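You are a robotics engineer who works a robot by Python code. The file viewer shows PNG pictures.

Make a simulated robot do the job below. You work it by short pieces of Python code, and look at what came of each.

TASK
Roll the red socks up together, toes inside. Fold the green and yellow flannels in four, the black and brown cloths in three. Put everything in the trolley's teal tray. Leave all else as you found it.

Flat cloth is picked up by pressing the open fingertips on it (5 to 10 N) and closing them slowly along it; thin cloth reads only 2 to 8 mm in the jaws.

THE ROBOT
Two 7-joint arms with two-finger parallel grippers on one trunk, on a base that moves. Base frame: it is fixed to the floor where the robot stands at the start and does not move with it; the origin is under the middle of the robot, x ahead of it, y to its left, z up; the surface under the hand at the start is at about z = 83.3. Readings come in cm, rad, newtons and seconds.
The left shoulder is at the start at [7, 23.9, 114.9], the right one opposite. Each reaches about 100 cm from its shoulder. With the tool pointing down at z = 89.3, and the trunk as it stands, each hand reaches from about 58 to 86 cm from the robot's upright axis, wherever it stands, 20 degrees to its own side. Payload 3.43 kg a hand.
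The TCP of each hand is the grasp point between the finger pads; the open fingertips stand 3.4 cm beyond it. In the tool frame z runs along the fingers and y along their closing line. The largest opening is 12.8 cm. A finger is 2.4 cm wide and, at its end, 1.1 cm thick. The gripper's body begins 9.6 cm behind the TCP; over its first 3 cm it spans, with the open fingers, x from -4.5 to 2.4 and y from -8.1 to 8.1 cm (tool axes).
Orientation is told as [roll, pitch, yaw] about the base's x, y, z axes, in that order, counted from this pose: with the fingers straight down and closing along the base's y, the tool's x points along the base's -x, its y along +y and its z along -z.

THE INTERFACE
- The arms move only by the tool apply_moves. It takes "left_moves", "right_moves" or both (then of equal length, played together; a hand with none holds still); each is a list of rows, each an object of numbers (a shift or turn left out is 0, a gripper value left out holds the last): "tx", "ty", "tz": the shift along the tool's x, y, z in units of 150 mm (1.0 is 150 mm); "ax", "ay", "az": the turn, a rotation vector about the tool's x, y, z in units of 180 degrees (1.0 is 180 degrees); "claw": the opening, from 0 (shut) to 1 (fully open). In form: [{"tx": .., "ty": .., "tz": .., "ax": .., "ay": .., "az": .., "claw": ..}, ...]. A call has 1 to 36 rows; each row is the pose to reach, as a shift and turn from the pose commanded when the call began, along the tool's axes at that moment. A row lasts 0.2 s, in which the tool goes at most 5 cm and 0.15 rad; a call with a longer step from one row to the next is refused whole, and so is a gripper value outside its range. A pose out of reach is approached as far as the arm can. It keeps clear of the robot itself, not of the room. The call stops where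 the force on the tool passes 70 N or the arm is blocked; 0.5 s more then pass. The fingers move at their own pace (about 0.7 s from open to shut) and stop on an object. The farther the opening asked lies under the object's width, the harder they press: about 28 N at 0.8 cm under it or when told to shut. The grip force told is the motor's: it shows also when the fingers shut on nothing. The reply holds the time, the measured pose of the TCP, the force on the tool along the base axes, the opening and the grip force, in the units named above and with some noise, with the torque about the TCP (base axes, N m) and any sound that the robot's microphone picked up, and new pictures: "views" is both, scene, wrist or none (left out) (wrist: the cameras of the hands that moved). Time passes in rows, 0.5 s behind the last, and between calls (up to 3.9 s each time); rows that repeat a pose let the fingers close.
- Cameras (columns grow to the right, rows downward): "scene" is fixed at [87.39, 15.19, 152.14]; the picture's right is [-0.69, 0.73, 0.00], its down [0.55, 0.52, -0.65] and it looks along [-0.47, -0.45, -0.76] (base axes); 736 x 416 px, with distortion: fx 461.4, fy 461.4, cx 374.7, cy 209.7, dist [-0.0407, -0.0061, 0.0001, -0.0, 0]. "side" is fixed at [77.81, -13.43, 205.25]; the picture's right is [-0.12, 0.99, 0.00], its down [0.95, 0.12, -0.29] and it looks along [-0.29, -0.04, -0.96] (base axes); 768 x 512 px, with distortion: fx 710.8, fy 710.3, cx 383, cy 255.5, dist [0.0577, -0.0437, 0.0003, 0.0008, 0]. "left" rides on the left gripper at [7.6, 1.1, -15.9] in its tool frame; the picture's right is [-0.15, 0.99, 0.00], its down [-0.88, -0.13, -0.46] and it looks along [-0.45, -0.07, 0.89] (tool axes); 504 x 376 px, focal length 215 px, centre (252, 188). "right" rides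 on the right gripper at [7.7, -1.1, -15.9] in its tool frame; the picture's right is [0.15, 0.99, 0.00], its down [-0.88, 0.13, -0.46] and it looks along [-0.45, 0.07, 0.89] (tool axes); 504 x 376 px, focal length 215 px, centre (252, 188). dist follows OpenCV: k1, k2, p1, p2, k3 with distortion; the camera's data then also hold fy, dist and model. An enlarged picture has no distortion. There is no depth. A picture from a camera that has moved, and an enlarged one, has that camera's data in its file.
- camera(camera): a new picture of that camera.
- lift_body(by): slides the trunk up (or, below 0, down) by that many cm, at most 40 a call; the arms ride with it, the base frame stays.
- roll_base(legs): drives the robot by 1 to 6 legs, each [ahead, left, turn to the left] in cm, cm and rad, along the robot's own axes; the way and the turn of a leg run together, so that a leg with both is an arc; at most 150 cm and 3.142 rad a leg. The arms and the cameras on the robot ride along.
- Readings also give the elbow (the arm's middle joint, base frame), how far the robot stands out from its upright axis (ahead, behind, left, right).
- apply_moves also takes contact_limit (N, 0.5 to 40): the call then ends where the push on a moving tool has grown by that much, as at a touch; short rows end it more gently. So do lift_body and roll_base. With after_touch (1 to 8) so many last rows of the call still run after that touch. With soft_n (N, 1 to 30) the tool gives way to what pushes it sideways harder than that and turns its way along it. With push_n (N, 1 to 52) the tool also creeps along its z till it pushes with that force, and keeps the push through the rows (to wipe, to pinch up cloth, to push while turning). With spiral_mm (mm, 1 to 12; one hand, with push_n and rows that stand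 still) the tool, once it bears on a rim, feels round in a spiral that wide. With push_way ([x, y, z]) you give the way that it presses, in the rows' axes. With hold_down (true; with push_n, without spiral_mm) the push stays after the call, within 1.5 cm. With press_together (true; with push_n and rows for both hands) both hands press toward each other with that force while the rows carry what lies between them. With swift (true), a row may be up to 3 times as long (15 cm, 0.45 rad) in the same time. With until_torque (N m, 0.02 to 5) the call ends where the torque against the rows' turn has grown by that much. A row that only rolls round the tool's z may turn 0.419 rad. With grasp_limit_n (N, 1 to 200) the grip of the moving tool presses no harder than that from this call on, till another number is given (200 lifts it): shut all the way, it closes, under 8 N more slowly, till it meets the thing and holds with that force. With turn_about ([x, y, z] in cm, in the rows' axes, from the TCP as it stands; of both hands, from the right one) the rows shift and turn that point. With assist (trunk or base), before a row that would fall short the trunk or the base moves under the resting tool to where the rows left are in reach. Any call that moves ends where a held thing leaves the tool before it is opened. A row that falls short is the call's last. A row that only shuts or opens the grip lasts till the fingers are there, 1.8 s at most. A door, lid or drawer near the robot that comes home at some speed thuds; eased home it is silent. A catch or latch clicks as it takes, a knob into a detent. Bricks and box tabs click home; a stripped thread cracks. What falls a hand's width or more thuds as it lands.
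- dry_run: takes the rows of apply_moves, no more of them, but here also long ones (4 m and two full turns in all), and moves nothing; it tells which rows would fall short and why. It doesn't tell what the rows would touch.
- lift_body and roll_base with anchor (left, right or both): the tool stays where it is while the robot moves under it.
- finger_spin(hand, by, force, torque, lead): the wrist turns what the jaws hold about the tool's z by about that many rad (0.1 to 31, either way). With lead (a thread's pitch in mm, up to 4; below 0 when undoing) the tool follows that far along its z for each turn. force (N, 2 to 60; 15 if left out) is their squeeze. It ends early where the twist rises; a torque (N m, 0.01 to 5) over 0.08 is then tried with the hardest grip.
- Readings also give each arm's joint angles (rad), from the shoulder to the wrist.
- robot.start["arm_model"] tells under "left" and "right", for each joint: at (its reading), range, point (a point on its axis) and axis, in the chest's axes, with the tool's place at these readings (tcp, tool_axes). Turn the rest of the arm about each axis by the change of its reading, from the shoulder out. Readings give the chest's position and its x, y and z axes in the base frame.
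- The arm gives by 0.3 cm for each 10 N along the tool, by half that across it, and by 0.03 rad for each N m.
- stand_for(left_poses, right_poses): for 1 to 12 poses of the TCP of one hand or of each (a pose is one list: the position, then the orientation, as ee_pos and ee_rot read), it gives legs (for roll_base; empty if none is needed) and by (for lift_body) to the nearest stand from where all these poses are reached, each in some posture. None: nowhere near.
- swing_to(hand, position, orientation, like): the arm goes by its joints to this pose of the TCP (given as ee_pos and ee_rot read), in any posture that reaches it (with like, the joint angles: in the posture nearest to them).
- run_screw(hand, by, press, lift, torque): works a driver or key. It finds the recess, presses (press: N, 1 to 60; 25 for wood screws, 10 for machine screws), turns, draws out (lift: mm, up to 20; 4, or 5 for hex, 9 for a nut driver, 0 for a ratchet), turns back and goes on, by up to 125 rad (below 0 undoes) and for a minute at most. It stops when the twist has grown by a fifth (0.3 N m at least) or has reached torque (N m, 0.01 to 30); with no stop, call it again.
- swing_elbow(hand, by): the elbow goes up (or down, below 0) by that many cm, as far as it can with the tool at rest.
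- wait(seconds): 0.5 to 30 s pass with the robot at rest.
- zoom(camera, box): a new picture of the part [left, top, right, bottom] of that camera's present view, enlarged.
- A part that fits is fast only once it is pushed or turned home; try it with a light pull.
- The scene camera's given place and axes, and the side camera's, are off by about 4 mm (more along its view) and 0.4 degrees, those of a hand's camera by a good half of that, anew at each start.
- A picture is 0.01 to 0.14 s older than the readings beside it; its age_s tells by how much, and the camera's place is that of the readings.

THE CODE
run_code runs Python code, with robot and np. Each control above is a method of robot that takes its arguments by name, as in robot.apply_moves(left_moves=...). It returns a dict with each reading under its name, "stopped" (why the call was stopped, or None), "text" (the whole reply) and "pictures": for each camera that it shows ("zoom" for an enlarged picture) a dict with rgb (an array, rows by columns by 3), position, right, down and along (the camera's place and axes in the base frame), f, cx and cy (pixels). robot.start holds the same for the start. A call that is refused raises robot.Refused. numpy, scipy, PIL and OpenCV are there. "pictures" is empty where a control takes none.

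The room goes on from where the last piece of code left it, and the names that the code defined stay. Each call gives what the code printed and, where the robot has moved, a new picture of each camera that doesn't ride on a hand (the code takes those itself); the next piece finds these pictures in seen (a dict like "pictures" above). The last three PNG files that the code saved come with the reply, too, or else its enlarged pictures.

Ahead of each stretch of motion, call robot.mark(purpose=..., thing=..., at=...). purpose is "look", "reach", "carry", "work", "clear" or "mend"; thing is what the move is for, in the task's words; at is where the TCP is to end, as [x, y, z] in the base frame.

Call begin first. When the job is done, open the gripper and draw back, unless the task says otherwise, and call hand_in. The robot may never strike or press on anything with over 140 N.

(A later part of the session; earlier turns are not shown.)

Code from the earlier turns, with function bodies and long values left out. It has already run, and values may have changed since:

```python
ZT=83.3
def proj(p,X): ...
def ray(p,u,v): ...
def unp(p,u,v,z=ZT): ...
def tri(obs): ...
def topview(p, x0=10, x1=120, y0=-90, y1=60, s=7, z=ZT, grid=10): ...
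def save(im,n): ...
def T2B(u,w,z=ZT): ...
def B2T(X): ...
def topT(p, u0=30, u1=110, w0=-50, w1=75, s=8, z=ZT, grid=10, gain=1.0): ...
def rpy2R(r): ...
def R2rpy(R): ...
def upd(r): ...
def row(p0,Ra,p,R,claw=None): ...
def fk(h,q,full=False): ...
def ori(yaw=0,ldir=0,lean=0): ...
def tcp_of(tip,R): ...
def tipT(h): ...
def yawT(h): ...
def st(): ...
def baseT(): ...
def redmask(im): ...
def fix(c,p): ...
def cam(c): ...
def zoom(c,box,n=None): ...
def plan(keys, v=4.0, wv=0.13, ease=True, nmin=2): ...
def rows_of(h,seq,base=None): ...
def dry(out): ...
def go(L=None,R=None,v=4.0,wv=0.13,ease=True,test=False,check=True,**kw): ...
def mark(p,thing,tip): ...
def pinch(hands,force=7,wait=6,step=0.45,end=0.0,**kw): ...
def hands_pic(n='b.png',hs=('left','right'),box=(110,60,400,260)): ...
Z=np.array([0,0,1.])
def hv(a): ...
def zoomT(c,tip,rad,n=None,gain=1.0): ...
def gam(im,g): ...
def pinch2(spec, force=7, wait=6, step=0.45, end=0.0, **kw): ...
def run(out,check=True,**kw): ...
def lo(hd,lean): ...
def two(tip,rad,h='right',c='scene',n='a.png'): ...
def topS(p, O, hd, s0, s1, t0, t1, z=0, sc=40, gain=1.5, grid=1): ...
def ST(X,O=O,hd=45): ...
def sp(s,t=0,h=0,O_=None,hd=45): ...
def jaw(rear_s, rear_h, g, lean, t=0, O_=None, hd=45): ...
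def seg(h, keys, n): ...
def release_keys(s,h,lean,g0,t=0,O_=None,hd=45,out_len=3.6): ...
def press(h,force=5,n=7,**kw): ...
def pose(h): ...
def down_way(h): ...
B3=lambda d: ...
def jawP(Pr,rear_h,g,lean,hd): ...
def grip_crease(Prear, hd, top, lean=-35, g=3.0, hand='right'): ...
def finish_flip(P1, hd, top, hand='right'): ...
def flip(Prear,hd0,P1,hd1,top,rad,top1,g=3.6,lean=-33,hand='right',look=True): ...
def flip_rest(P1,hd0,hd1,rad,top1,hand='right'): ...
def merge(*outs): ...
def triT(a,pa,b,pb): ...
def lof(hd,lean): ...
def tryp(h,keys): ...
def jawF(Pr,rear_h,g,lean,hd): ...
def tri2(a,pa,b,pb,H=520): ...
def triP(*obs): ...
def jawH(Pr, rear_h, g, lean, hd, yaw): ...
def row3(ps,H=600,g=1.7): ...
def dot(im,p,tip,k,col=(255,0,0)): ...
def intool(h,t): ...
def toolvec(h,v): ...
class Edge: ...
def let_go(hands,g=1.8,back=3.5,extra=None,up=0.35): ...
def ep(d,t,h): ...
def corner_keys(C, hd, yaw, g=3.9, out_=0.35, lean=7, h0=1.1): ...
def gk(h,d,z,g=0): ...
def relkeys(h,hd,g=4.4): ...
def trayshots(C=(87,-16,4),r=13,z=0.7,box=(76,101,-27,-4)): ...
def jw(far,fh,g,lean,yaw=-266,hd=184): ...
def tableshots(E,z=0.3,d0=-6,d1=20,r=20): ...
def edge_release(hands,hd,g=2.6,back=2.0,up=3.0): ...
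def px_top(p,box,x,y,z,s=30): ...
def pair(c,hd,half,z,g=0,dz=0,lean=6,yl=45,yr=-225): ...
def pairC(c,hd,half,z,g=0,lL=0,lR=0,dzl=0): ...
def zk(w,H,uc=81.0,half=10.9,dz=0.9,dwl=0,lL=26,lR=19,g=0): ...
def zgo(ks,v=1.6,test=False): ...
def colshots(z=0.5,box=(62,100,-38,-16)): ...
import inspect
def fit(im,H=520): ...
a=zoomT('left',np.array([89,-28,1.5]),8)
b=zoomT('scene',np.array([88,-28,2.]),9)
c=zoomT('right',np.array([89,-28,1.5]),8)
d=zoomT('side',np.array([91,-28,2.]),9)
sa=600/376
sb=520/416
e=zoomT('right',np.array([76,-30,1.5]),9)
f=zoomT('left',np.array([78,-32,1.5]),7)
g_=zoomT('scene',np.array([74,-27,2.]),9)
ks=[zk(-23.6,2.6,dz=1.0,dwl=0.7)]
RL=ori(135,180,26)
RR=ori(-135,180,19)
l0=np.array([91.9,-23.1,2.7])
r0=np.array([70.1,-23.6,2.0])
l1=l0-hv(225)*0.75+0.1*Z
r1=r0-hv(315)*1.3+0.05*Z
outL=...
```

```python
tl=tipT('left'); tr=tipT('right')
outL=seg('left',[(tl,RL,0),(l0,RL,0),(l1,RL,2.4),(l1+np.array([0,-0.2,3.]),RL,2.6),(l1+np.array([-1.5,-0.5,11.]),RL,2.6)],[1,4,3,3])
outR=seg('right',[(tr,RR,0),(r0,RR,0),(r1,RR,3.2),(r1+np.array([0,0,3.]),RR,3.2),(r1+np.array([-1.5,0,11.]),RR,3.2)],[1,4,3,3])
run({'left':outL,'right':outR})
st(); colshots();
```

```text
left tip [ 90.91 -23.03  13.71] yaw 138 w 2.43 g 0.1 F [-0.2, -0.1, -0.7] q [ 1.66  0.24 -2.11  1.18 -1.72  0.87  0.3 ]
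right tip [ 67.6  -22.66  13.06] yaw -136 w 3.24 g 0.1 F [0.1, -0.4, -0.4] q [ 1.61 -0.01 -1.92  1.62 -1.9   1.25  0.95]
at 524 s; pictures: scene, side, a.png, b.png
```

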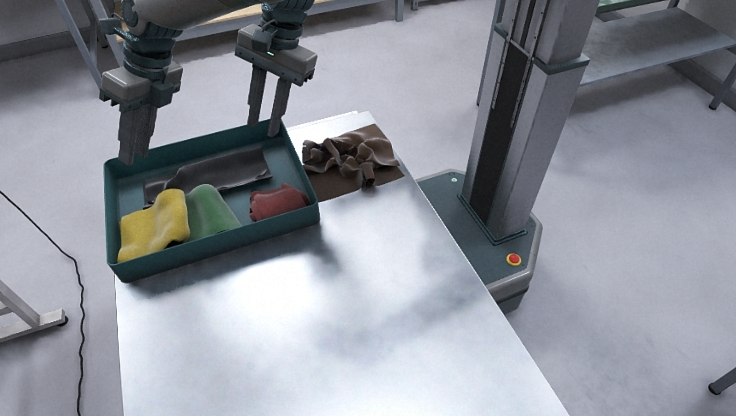

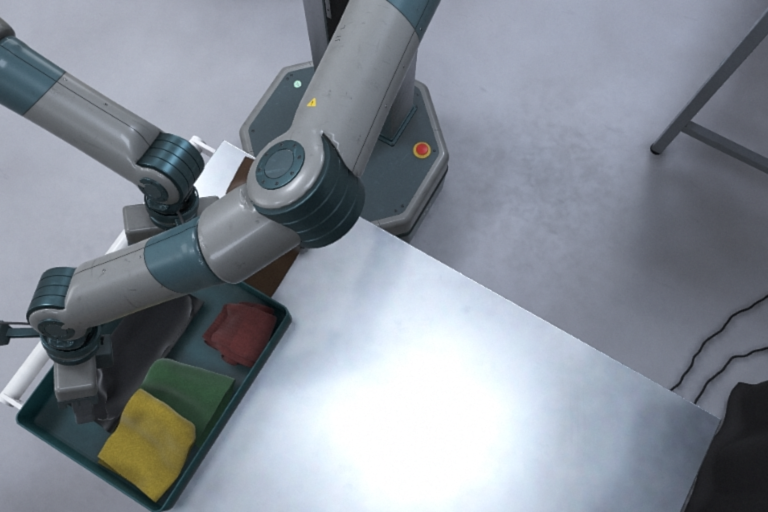

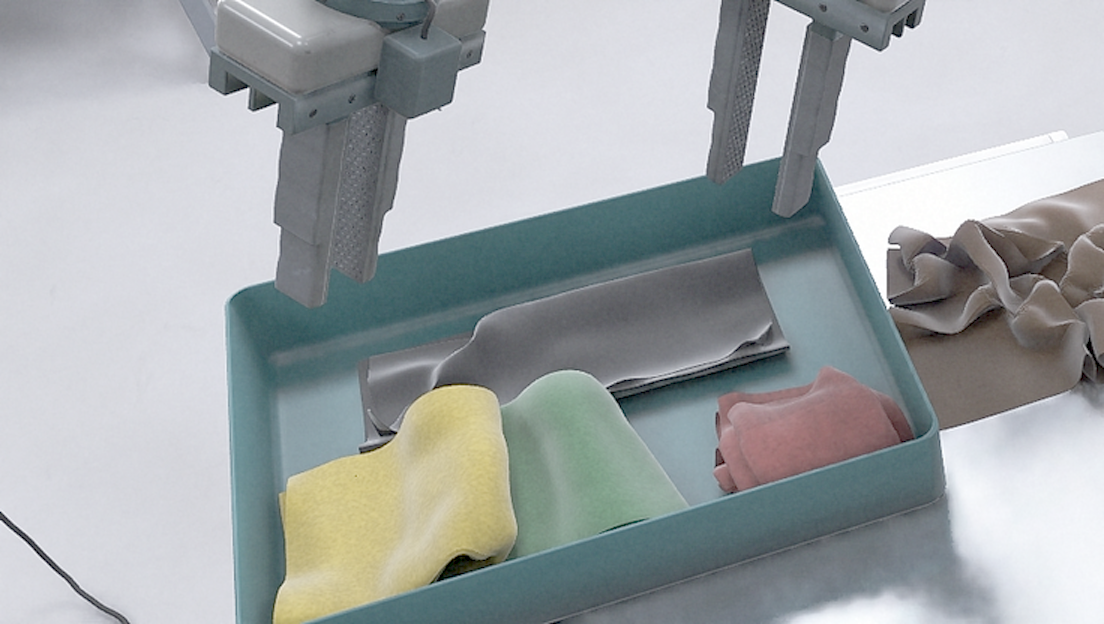

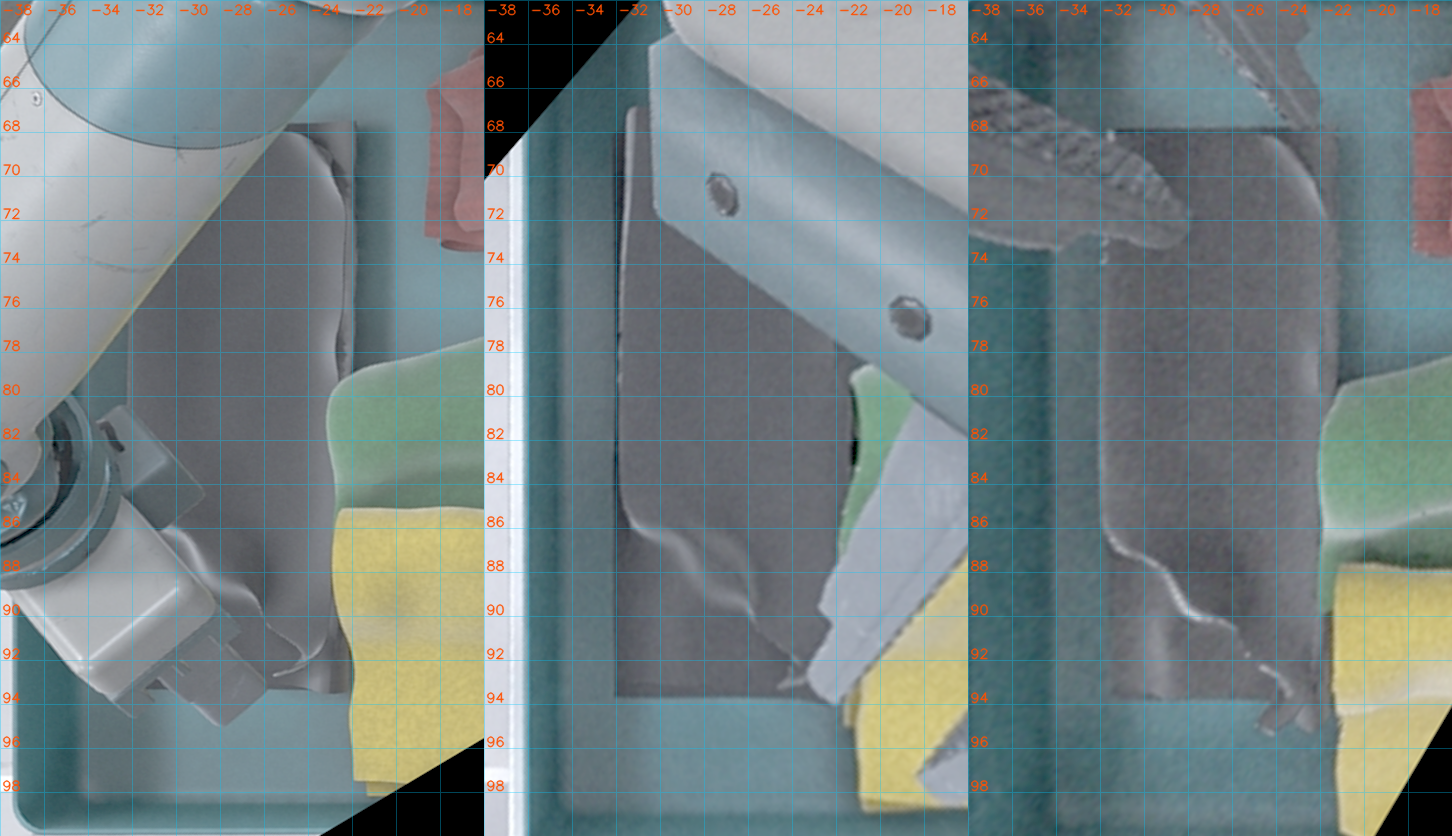

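```python
a=zoomT('left',np.array([89,-27,1.5]),7); b=zoomT('scene',np.array([90,-27,2.]),7); c=zoomT('right',np.array([89,-27,1.5]),7); d=zoomT('side',np.array([89,-27,2.]),7)
save(np.hstack([fit(gam(a['rgb'],1.6),600),fit(gam(c['rgb'],1.6),600)]),'a.png')
save(np.hstack([fit(gam(b['rgb'],2.0)),fit(gam(d['rgb'],2.0))]),'b.png')
e=zoomT('scene',np.array([70,-25,1.]),5); f=zoomT('right',np.array([70,-25,1.]),5)
save(np.hstack([fit(gam(e['rgb'],2.0)),fit(gam(f['rgb'],1.6))]),'c.png')
```

```text
at 524 s; pictures: a.png, b.png, c.png
```

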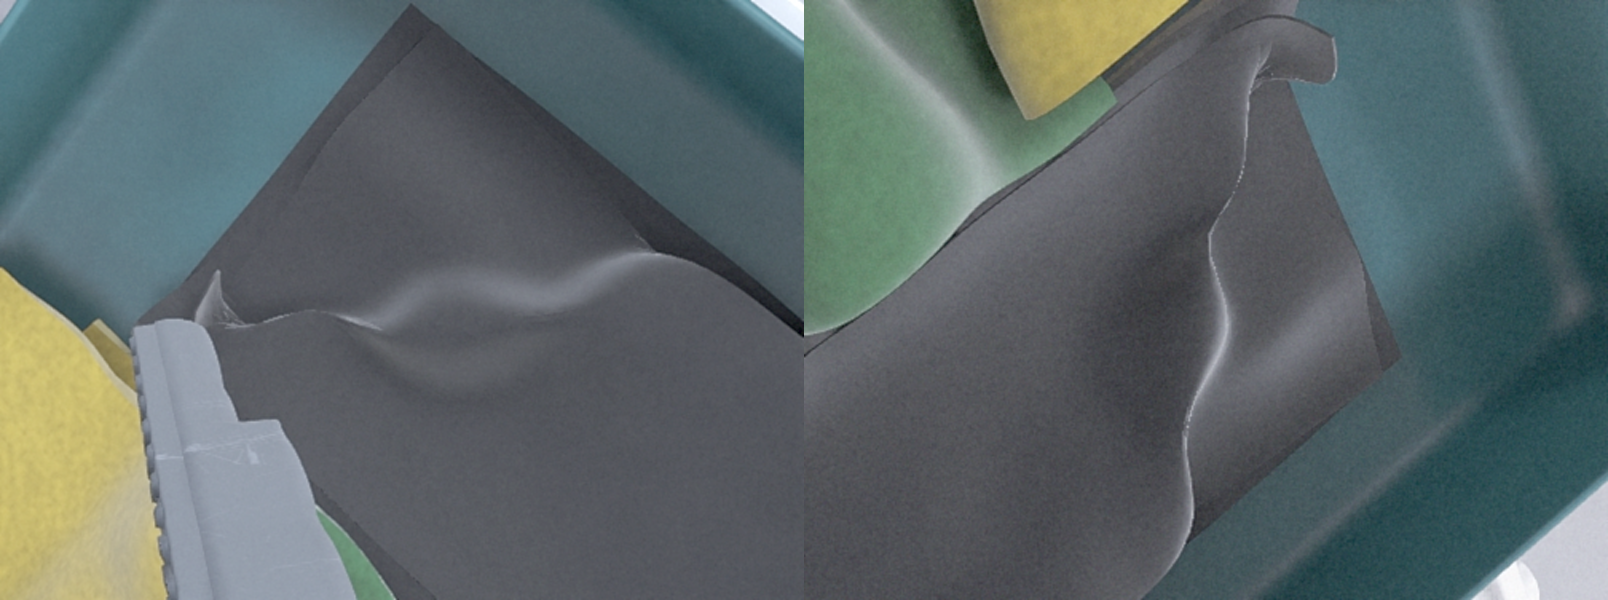

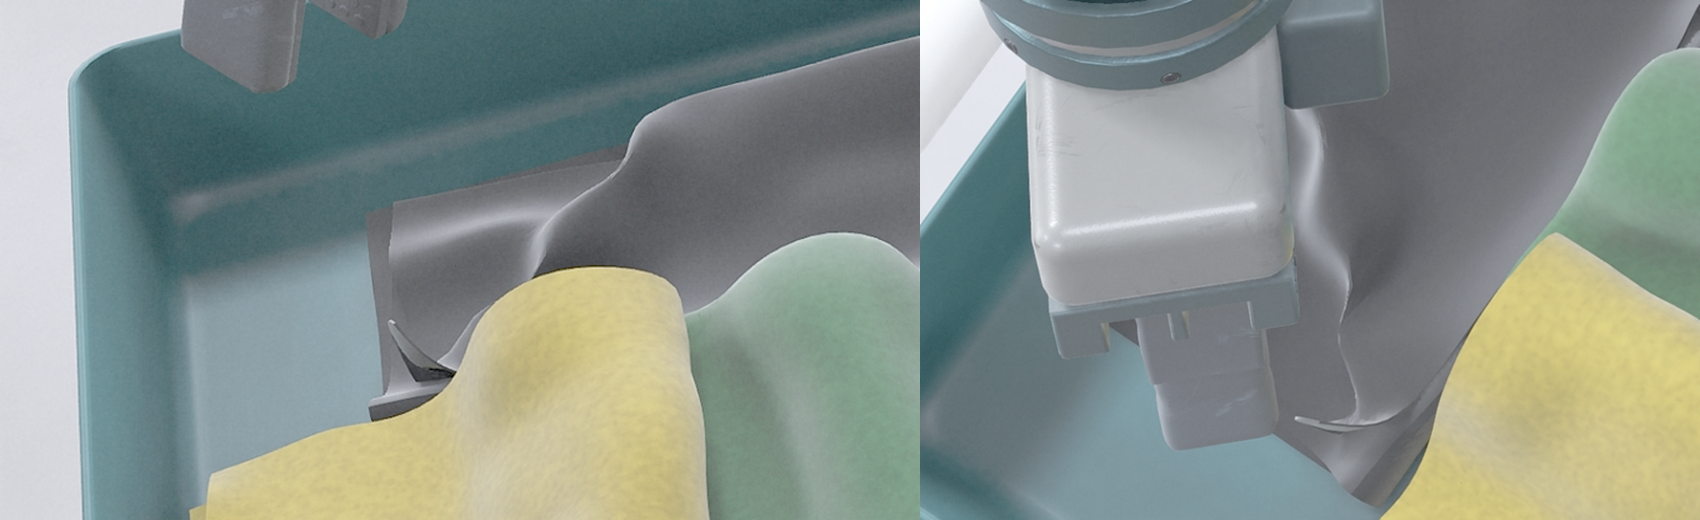

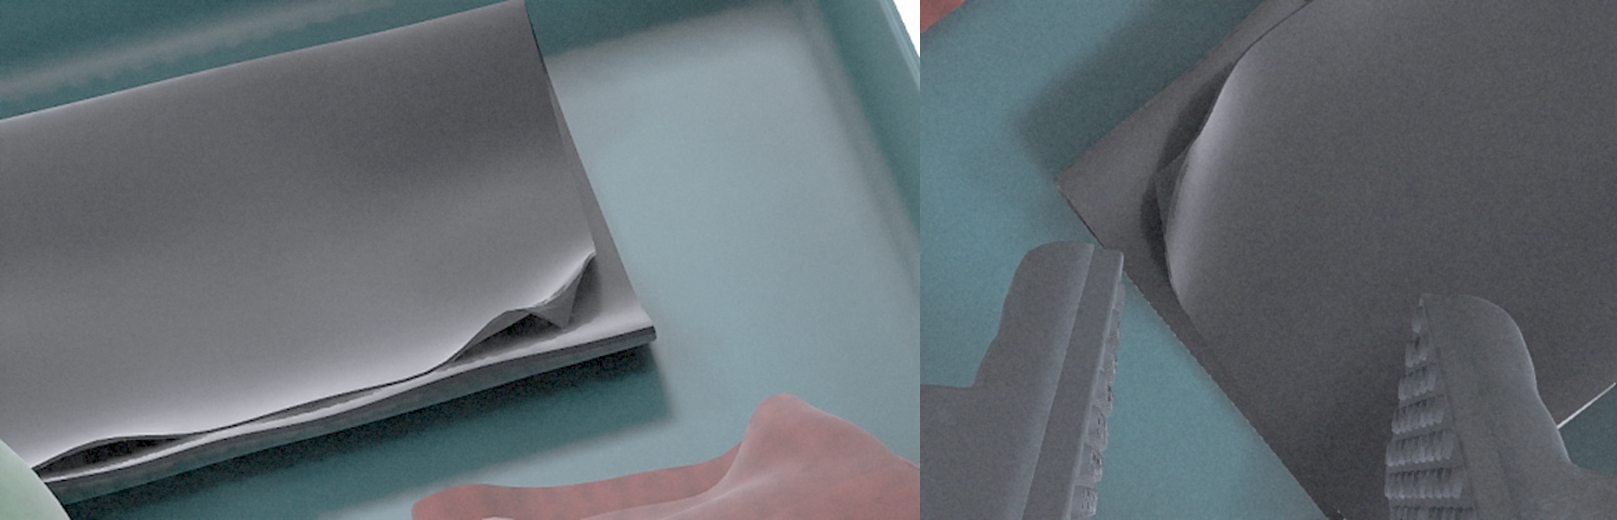

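```python
T=np.array([92.5,-24.5,2.])
a=zoomT('left',T,3.5); b=zoomT('scene',T,3.5); c=zoomT('right',T,3.5); d=zoomT('side',T,3.5)
def enh(im,lo=1,hi=99.5):
    x=im.astype(float); g=x.mean(2); l,h=np.percentile(g,[lo,hi]); return np.clip((np.clip((x-l*0.9)/(h-l*0.9),0,1))**0.7*255,0,255).astype(np.uint8)
save(np.hstack([fit(enh(a['rgb']),600),fit(enh(c['rgb']),600)]),'a.png')
save(np.hstack([fit(enh(b['rgb'])),fit(enh(d['rgb']))]),'b.png')
for x in (a,b,c,d): print(np.round(B2T(np.array(x['position']))-ZT*Z,1))
```

```text
[ 86.6 -29.3  33.1]
[74.  48.9 68.8]
[ 65.6 -16.4  32.8]
[ 75.8  19.4 122. ]
at 524 s; pictures: a.png, b.png
```

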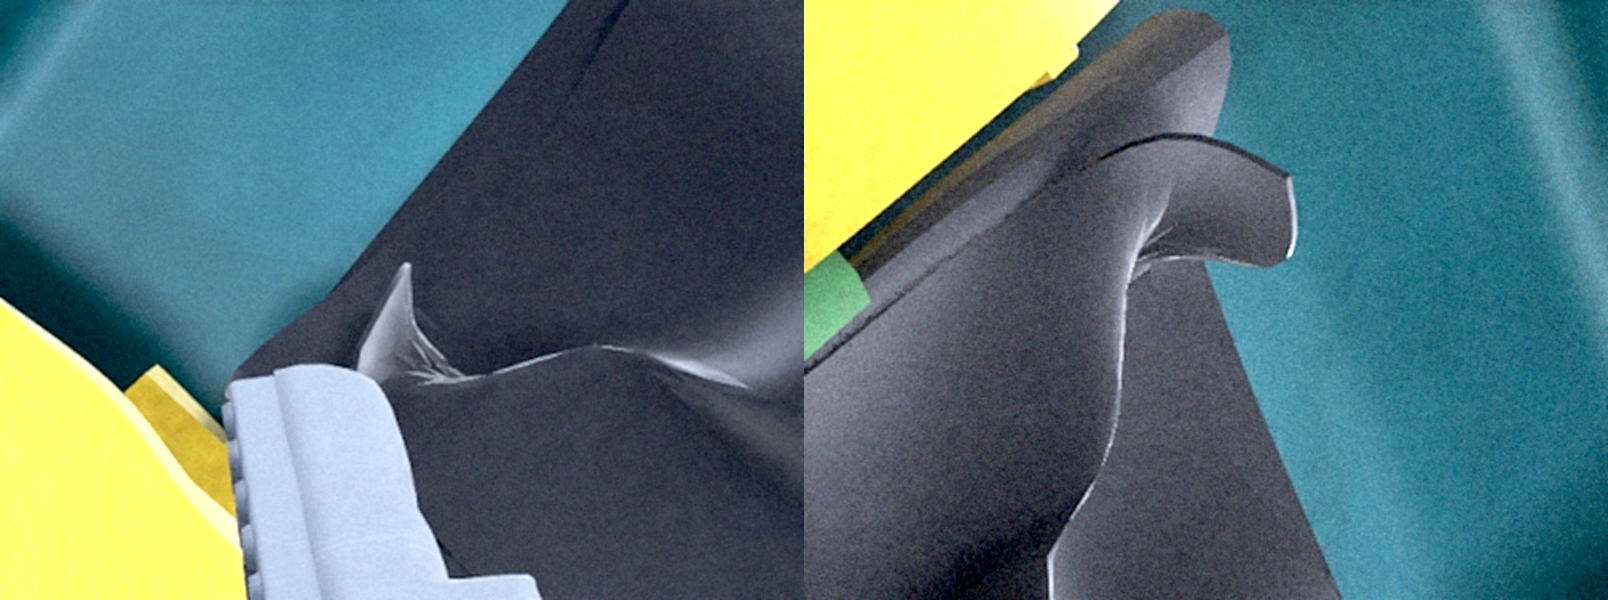

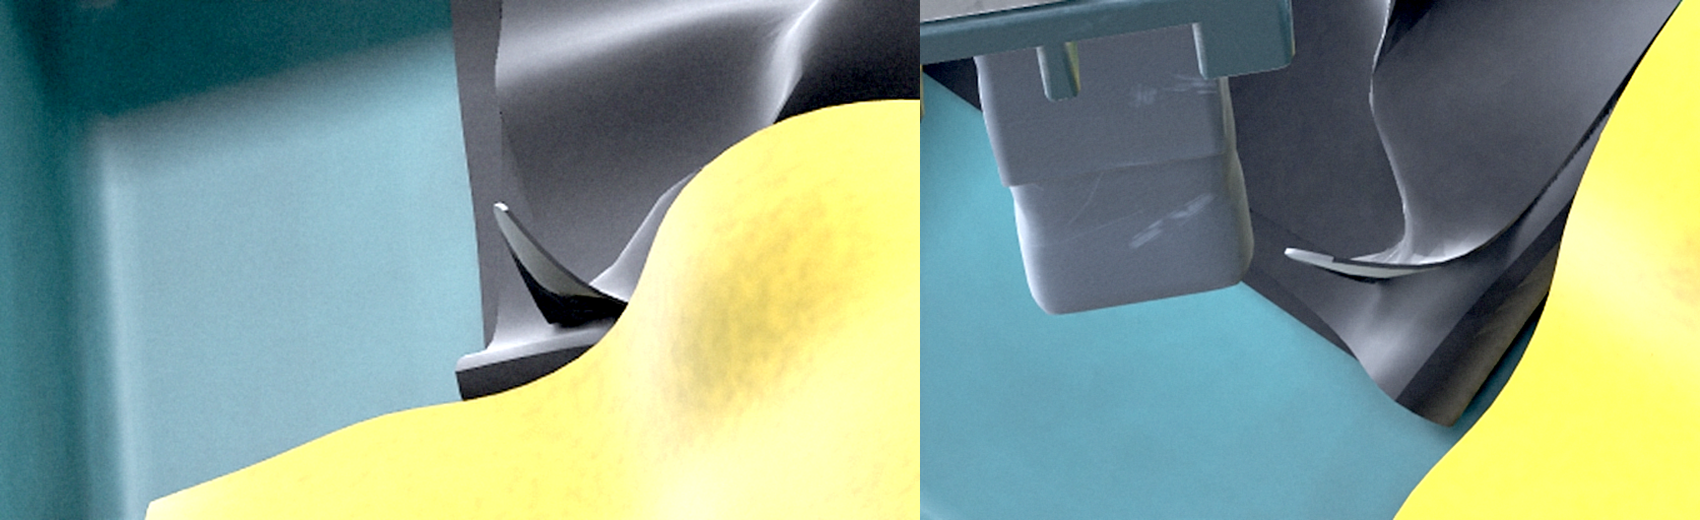

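```python
sd=520/512
print('top',triP((a,405,265,sa),(c,1292-804,255,sa),(b,500,205,sb),(d,1290-920,252,sd)))
print('corner',triP((c,1290-804,178,sa),(d,1335-920,260,sd)))
print('base',triP((a,440,378,sa),(c,1135-804,268,sa),(d,1400-920,250,sd)))
print('kink',triP((a,745,388,sa),(c,1050-804,552,sa),(d,1372-920,90,sd)))
print('crease end',triP((c,1215-804,20,sa),(b,458,385,sb),(d,1450-920,425,sd)))
```

```text
top (array([ 92.37, -24.59,   2.97]), array([0.45, 0.42, 0.56, 0.05]))
corner (array([ 91.94, -23.41,   4.28]), array([0.06, 0.06]))
base (array([ 91.82, -23.78,   1.73]), array([0.26, 0.26, 0.09]))
kink (array([ 89.76, -25.8 ,   1.18]), array([0.81, 0.25, 0.58]))
crease end (array([ 92.95, -21.58,   2.75]), array([0.28, 0.29, 0.24]))
at 524 s; pictures: none, as the robot has not moved
```

```python
mark('work','black cloth',np.array([95.2,-23.6,1.9]))
t=tipT('left')
p1=np.array([88.8,-26.3,4.5]); p2=np.array([90.2,-25.7,2.05]); p3=np.array([95.2,-23.6,1.9]); p4=np.array([95.0,-23.8,6.5]); p5=np.array([92,-24,14.])
rows=seg('left',[(t,RL,2.4),(p1,RL,0),(p2,RL,0),(p3,RL,0),(p4,RL,0),(p5,RL,0)],[4,2,7,2,3])
print(dry({'left':rows}))
run({'left':rows})
st(); colshots();
```

```text
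left hand would fall short: row 6, 7, 8, 9, 10, 11, 12, 13, 14 (row 6: the arm would meet the other arm; short by 1.4 cm and 0.0 rad; another posture of the arm reaches the last pose; with assist the robot looks for a place from which the rows are in reach)
Traceback (most recent call last):
  File "code172", line 6, in <module>
    run({'left':rows})
    ~~~^^^^^^^^^^^^^^^
  File "code16", line 5, in run
    if 'fall short' in t: raise RuntimeError('DRY: '+t)
                          ^^^^^^^^^^^^^^^^^^^^^^^^^^^^^
RuntimeError: DRY: left hand would fall short: row 6, 7, 8, 9, 10, 11, 12, 13, 14 (row 6: the arm would meet the other arm; short by 1.4 cm and 0.0 rad; another posture of the arm reaches the last pose; with assist the robot looks for a place from which the rows are in reach)
at 524 s; pictures: scene, side
```

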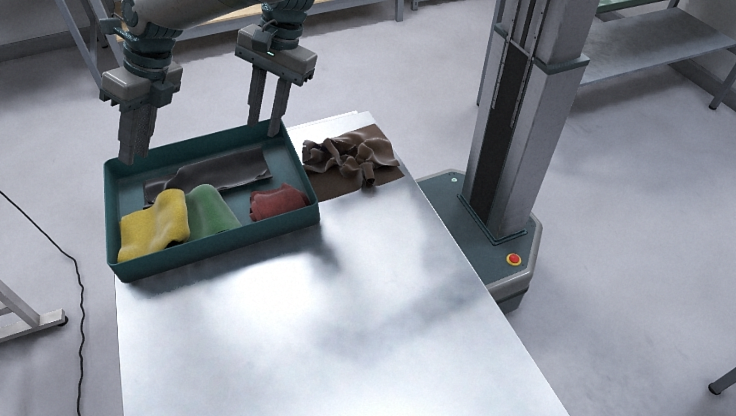

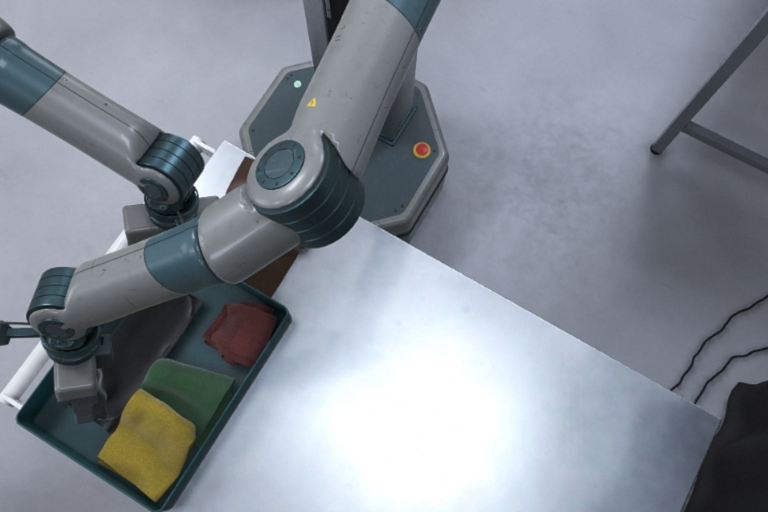

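```python
b=zoomT('scene',np.array([51,-22,1.]),13); r=cam('right'); l=cam('left')
save(fit(gam(b['rgb'],1.6),800),'a.png'); save(np.hstack([fit(r['rgb'],600),fit(l['rgb'],600)]),'b.png')
save(topT(b,36,66,-38,-6,s=26,z=ZT+0.2,grid=2,gain=1.6),'c.png')
print(baseT())
```

```text
(np.float64(6.698528047886817), np.float64(-34.27189405316948), np.float64(0.5461906742985451))
at 524 s; pictures: a.png, b.png, c.png
```

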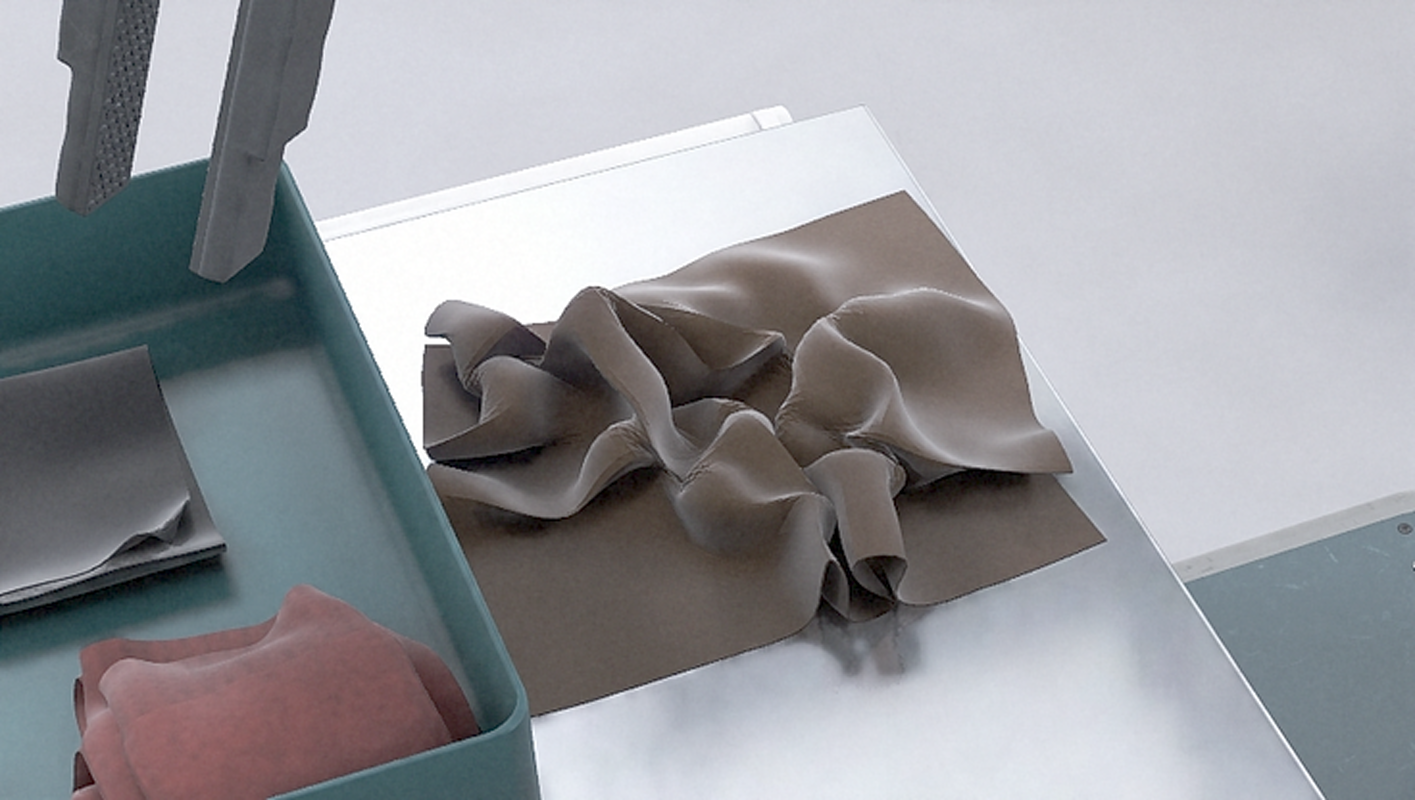

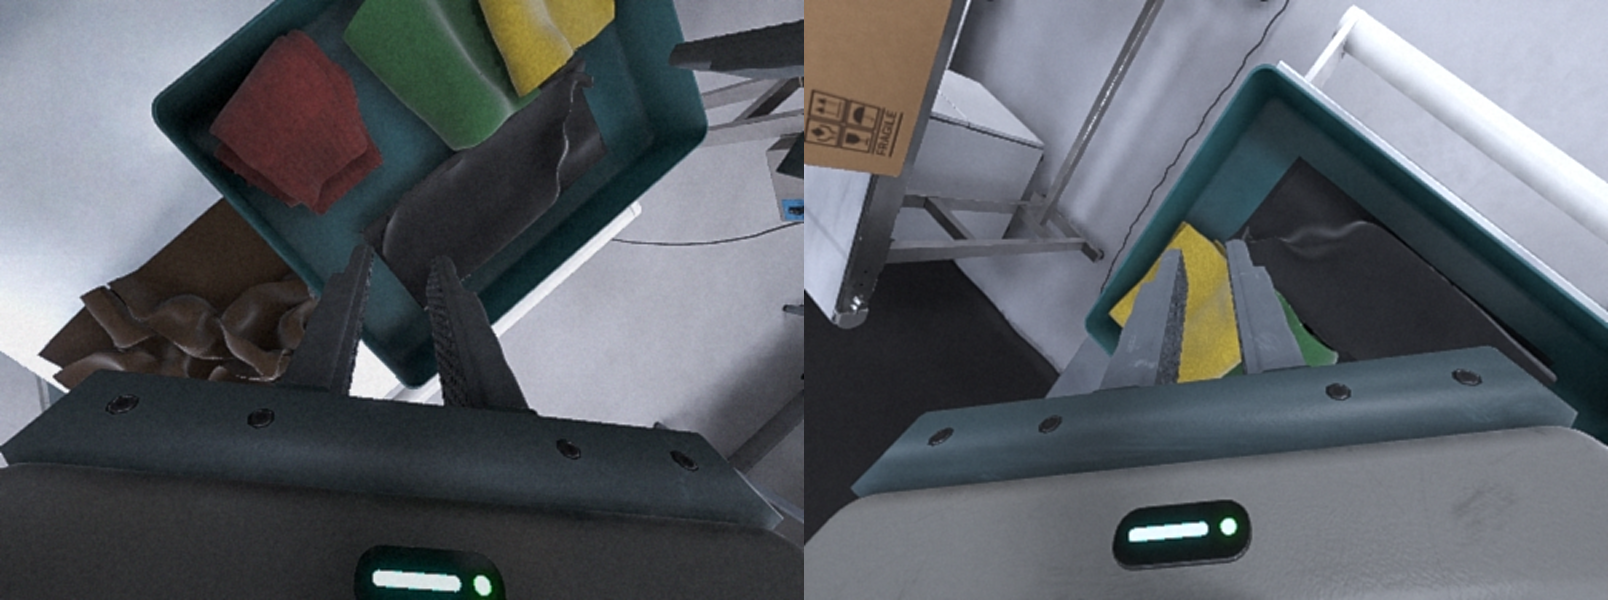

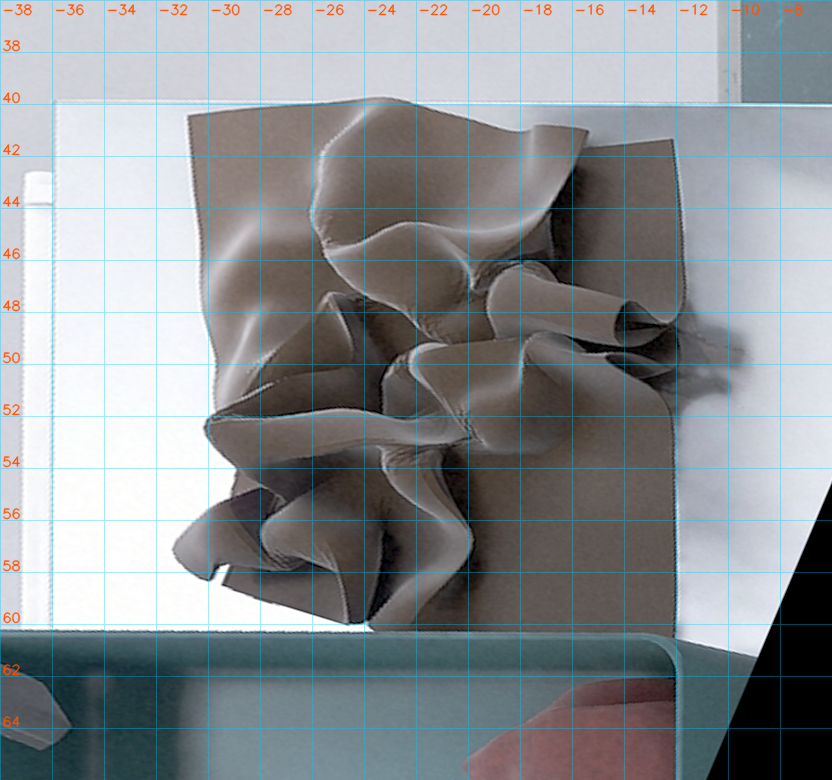

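```python
mark('work','black cloth',np.array([95.2,-23.6,1.9]))
t=tipT('left'); tr=tipT('right')
rows=seg('left',[(t,RL,2.4),(t+np.array([-0.3,-0.4,-1]),RL,1.8),(p1,RL,0),(p2,RL,0),(p3,RL,0),(p4,RL,0),(p5,RL,0)],[1,4,2,7,2,3])
Rw=ori(-41,229,3)
rr=plan({'right':[(np.array([43,-35,14.]),Rw,3.3)]},v=3.0,wv=0.12)['right']
print(len(rows),len(rr))
rr=rr+[rr[-1]]*(len(rows)-len(rr)) if len(rr)<len(rows) else rr
rows=rows+[rows[-1]]*(len(rr)-len(rows))
print(dry({'left':rows,'right':rr}))
```

```text
19 16
every row is in reach
at 524 s; pictures: scene, side
```

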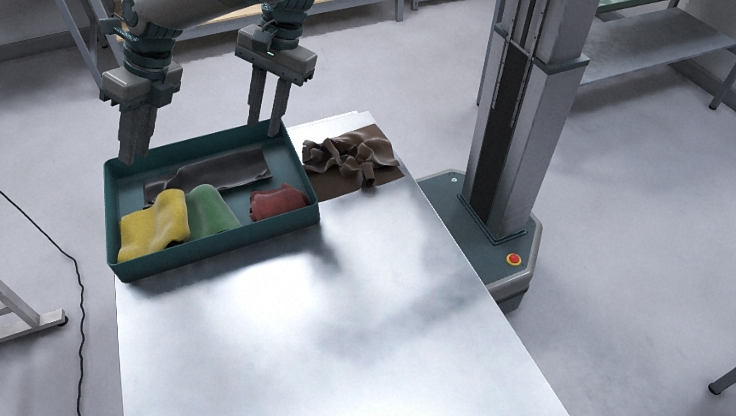

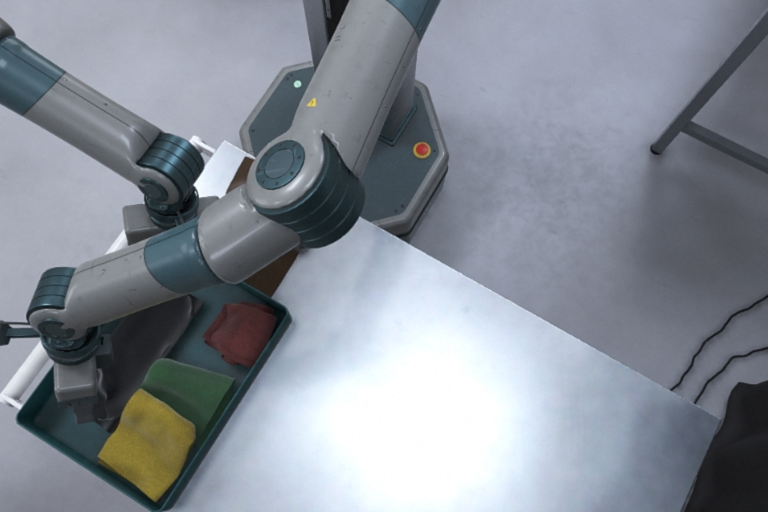

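```python
run({'left':rows,'right':rr})
st(); colshots();
T=np.array([91,-26,1.5])
a=zoomT('left',T,6); d=zoomT('side',T,6)
save(np.hstack([fit(enh(a['rgb']),560),fit(enh(d['rgb']),560)]),'c.png')
```

```text
left tip [ 92.01 -24.08  14.11] yaw 138 w 0.0 g 20.4 F [0.0, -0.2, -0.9] q [ 1.64  0.21 -2.1   1.1  -1.69  0.87  0.25]
right tip [ 43.02 -34.9   13.97] yaw -41 w 3.24 g 0.0 F [0.1, 0.3, 0.1] q [ 1.78  0.17 -2.08  2.35 -1.83  1.08 -0.2 ]
at 528 s; pictures: scene, side, a.png, b.png, c.png
```

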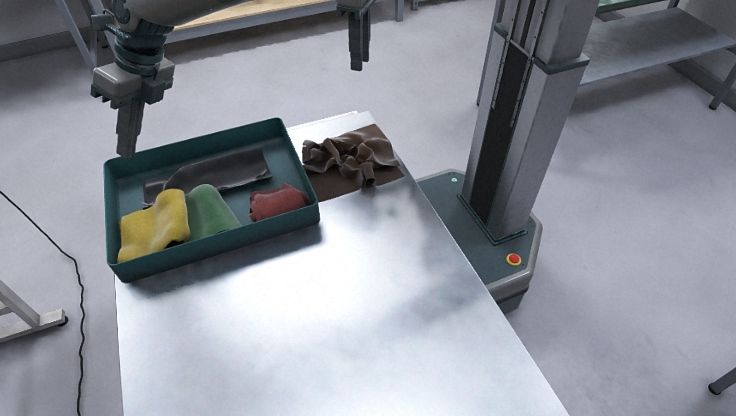

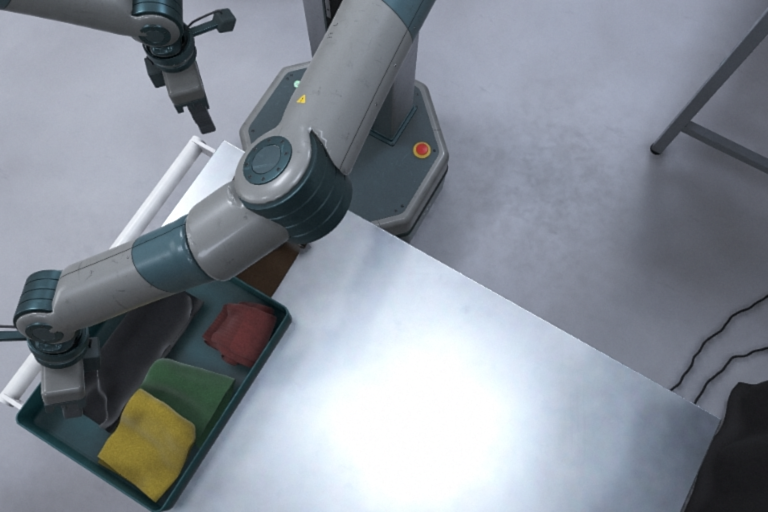

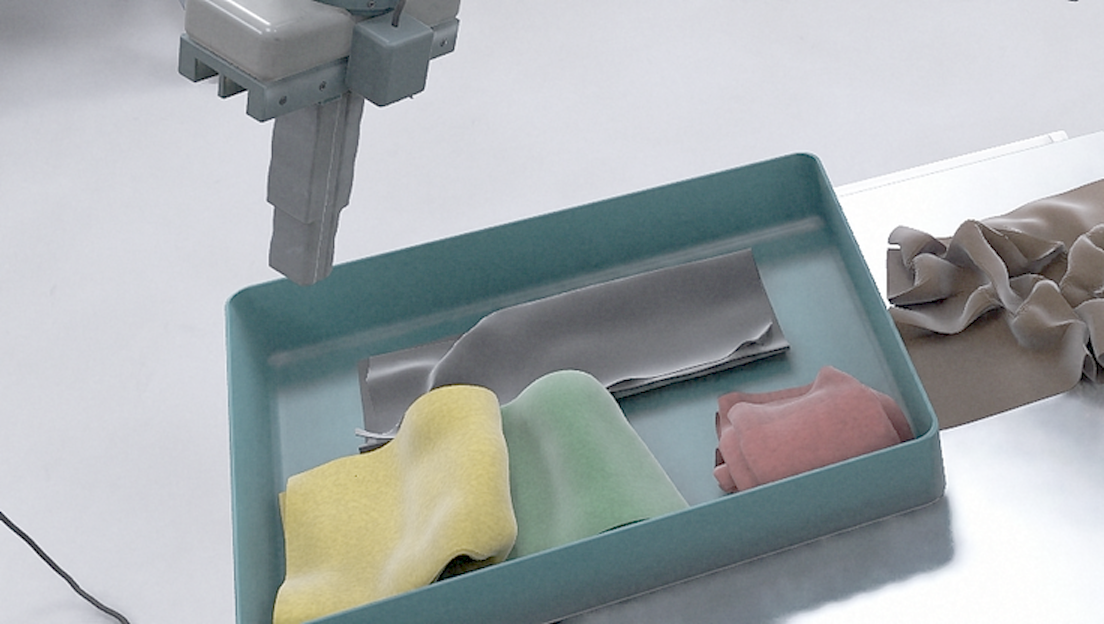

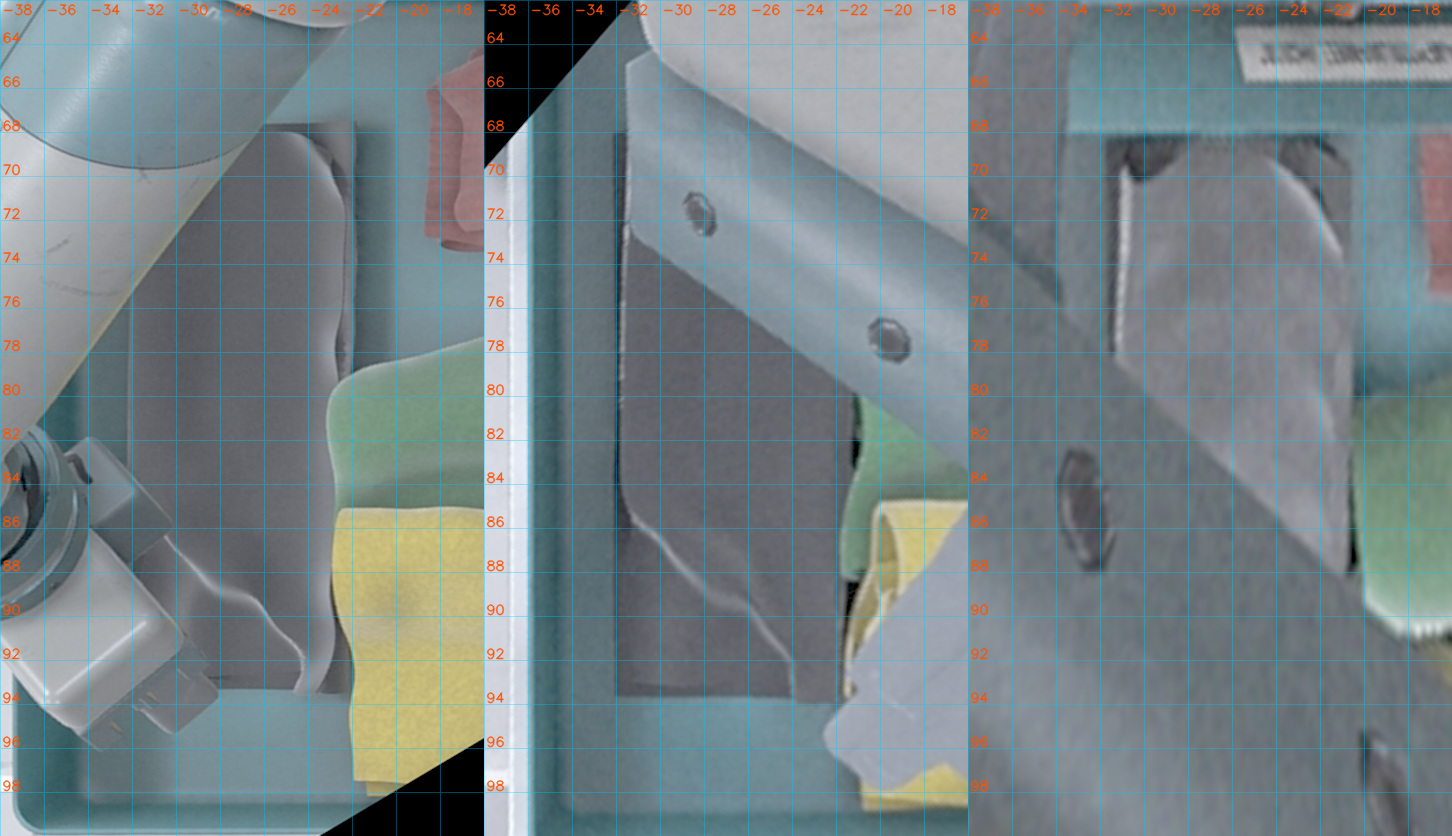

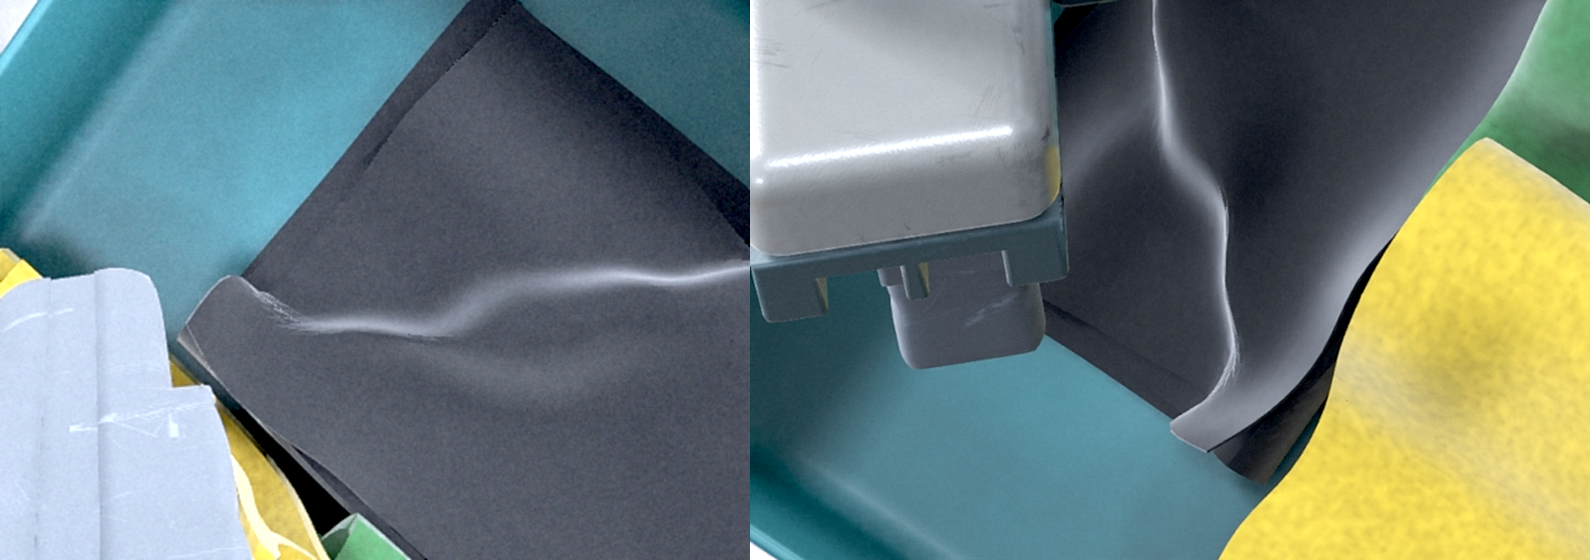

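```python
r=cam('right'); a=zoomT('right',np.array([62,-21,2.5]),8)
save(np.hstack([fit(r['rgb'],600),fit(gam(a['rgb'],1.3),600)]),'a.png')
b=zoomT('right',np.array([46,-21,0.5]),14)
save(fit(gam(b['rgb'],1.6),750),'b.png')
save(topT(r,36,66,-38,-6,s=26,z=ZT+0.1,grid=2,gain=1.6),'c.png')
```

```text
at 528 s; pictures: a.png, b.png, c.png
```

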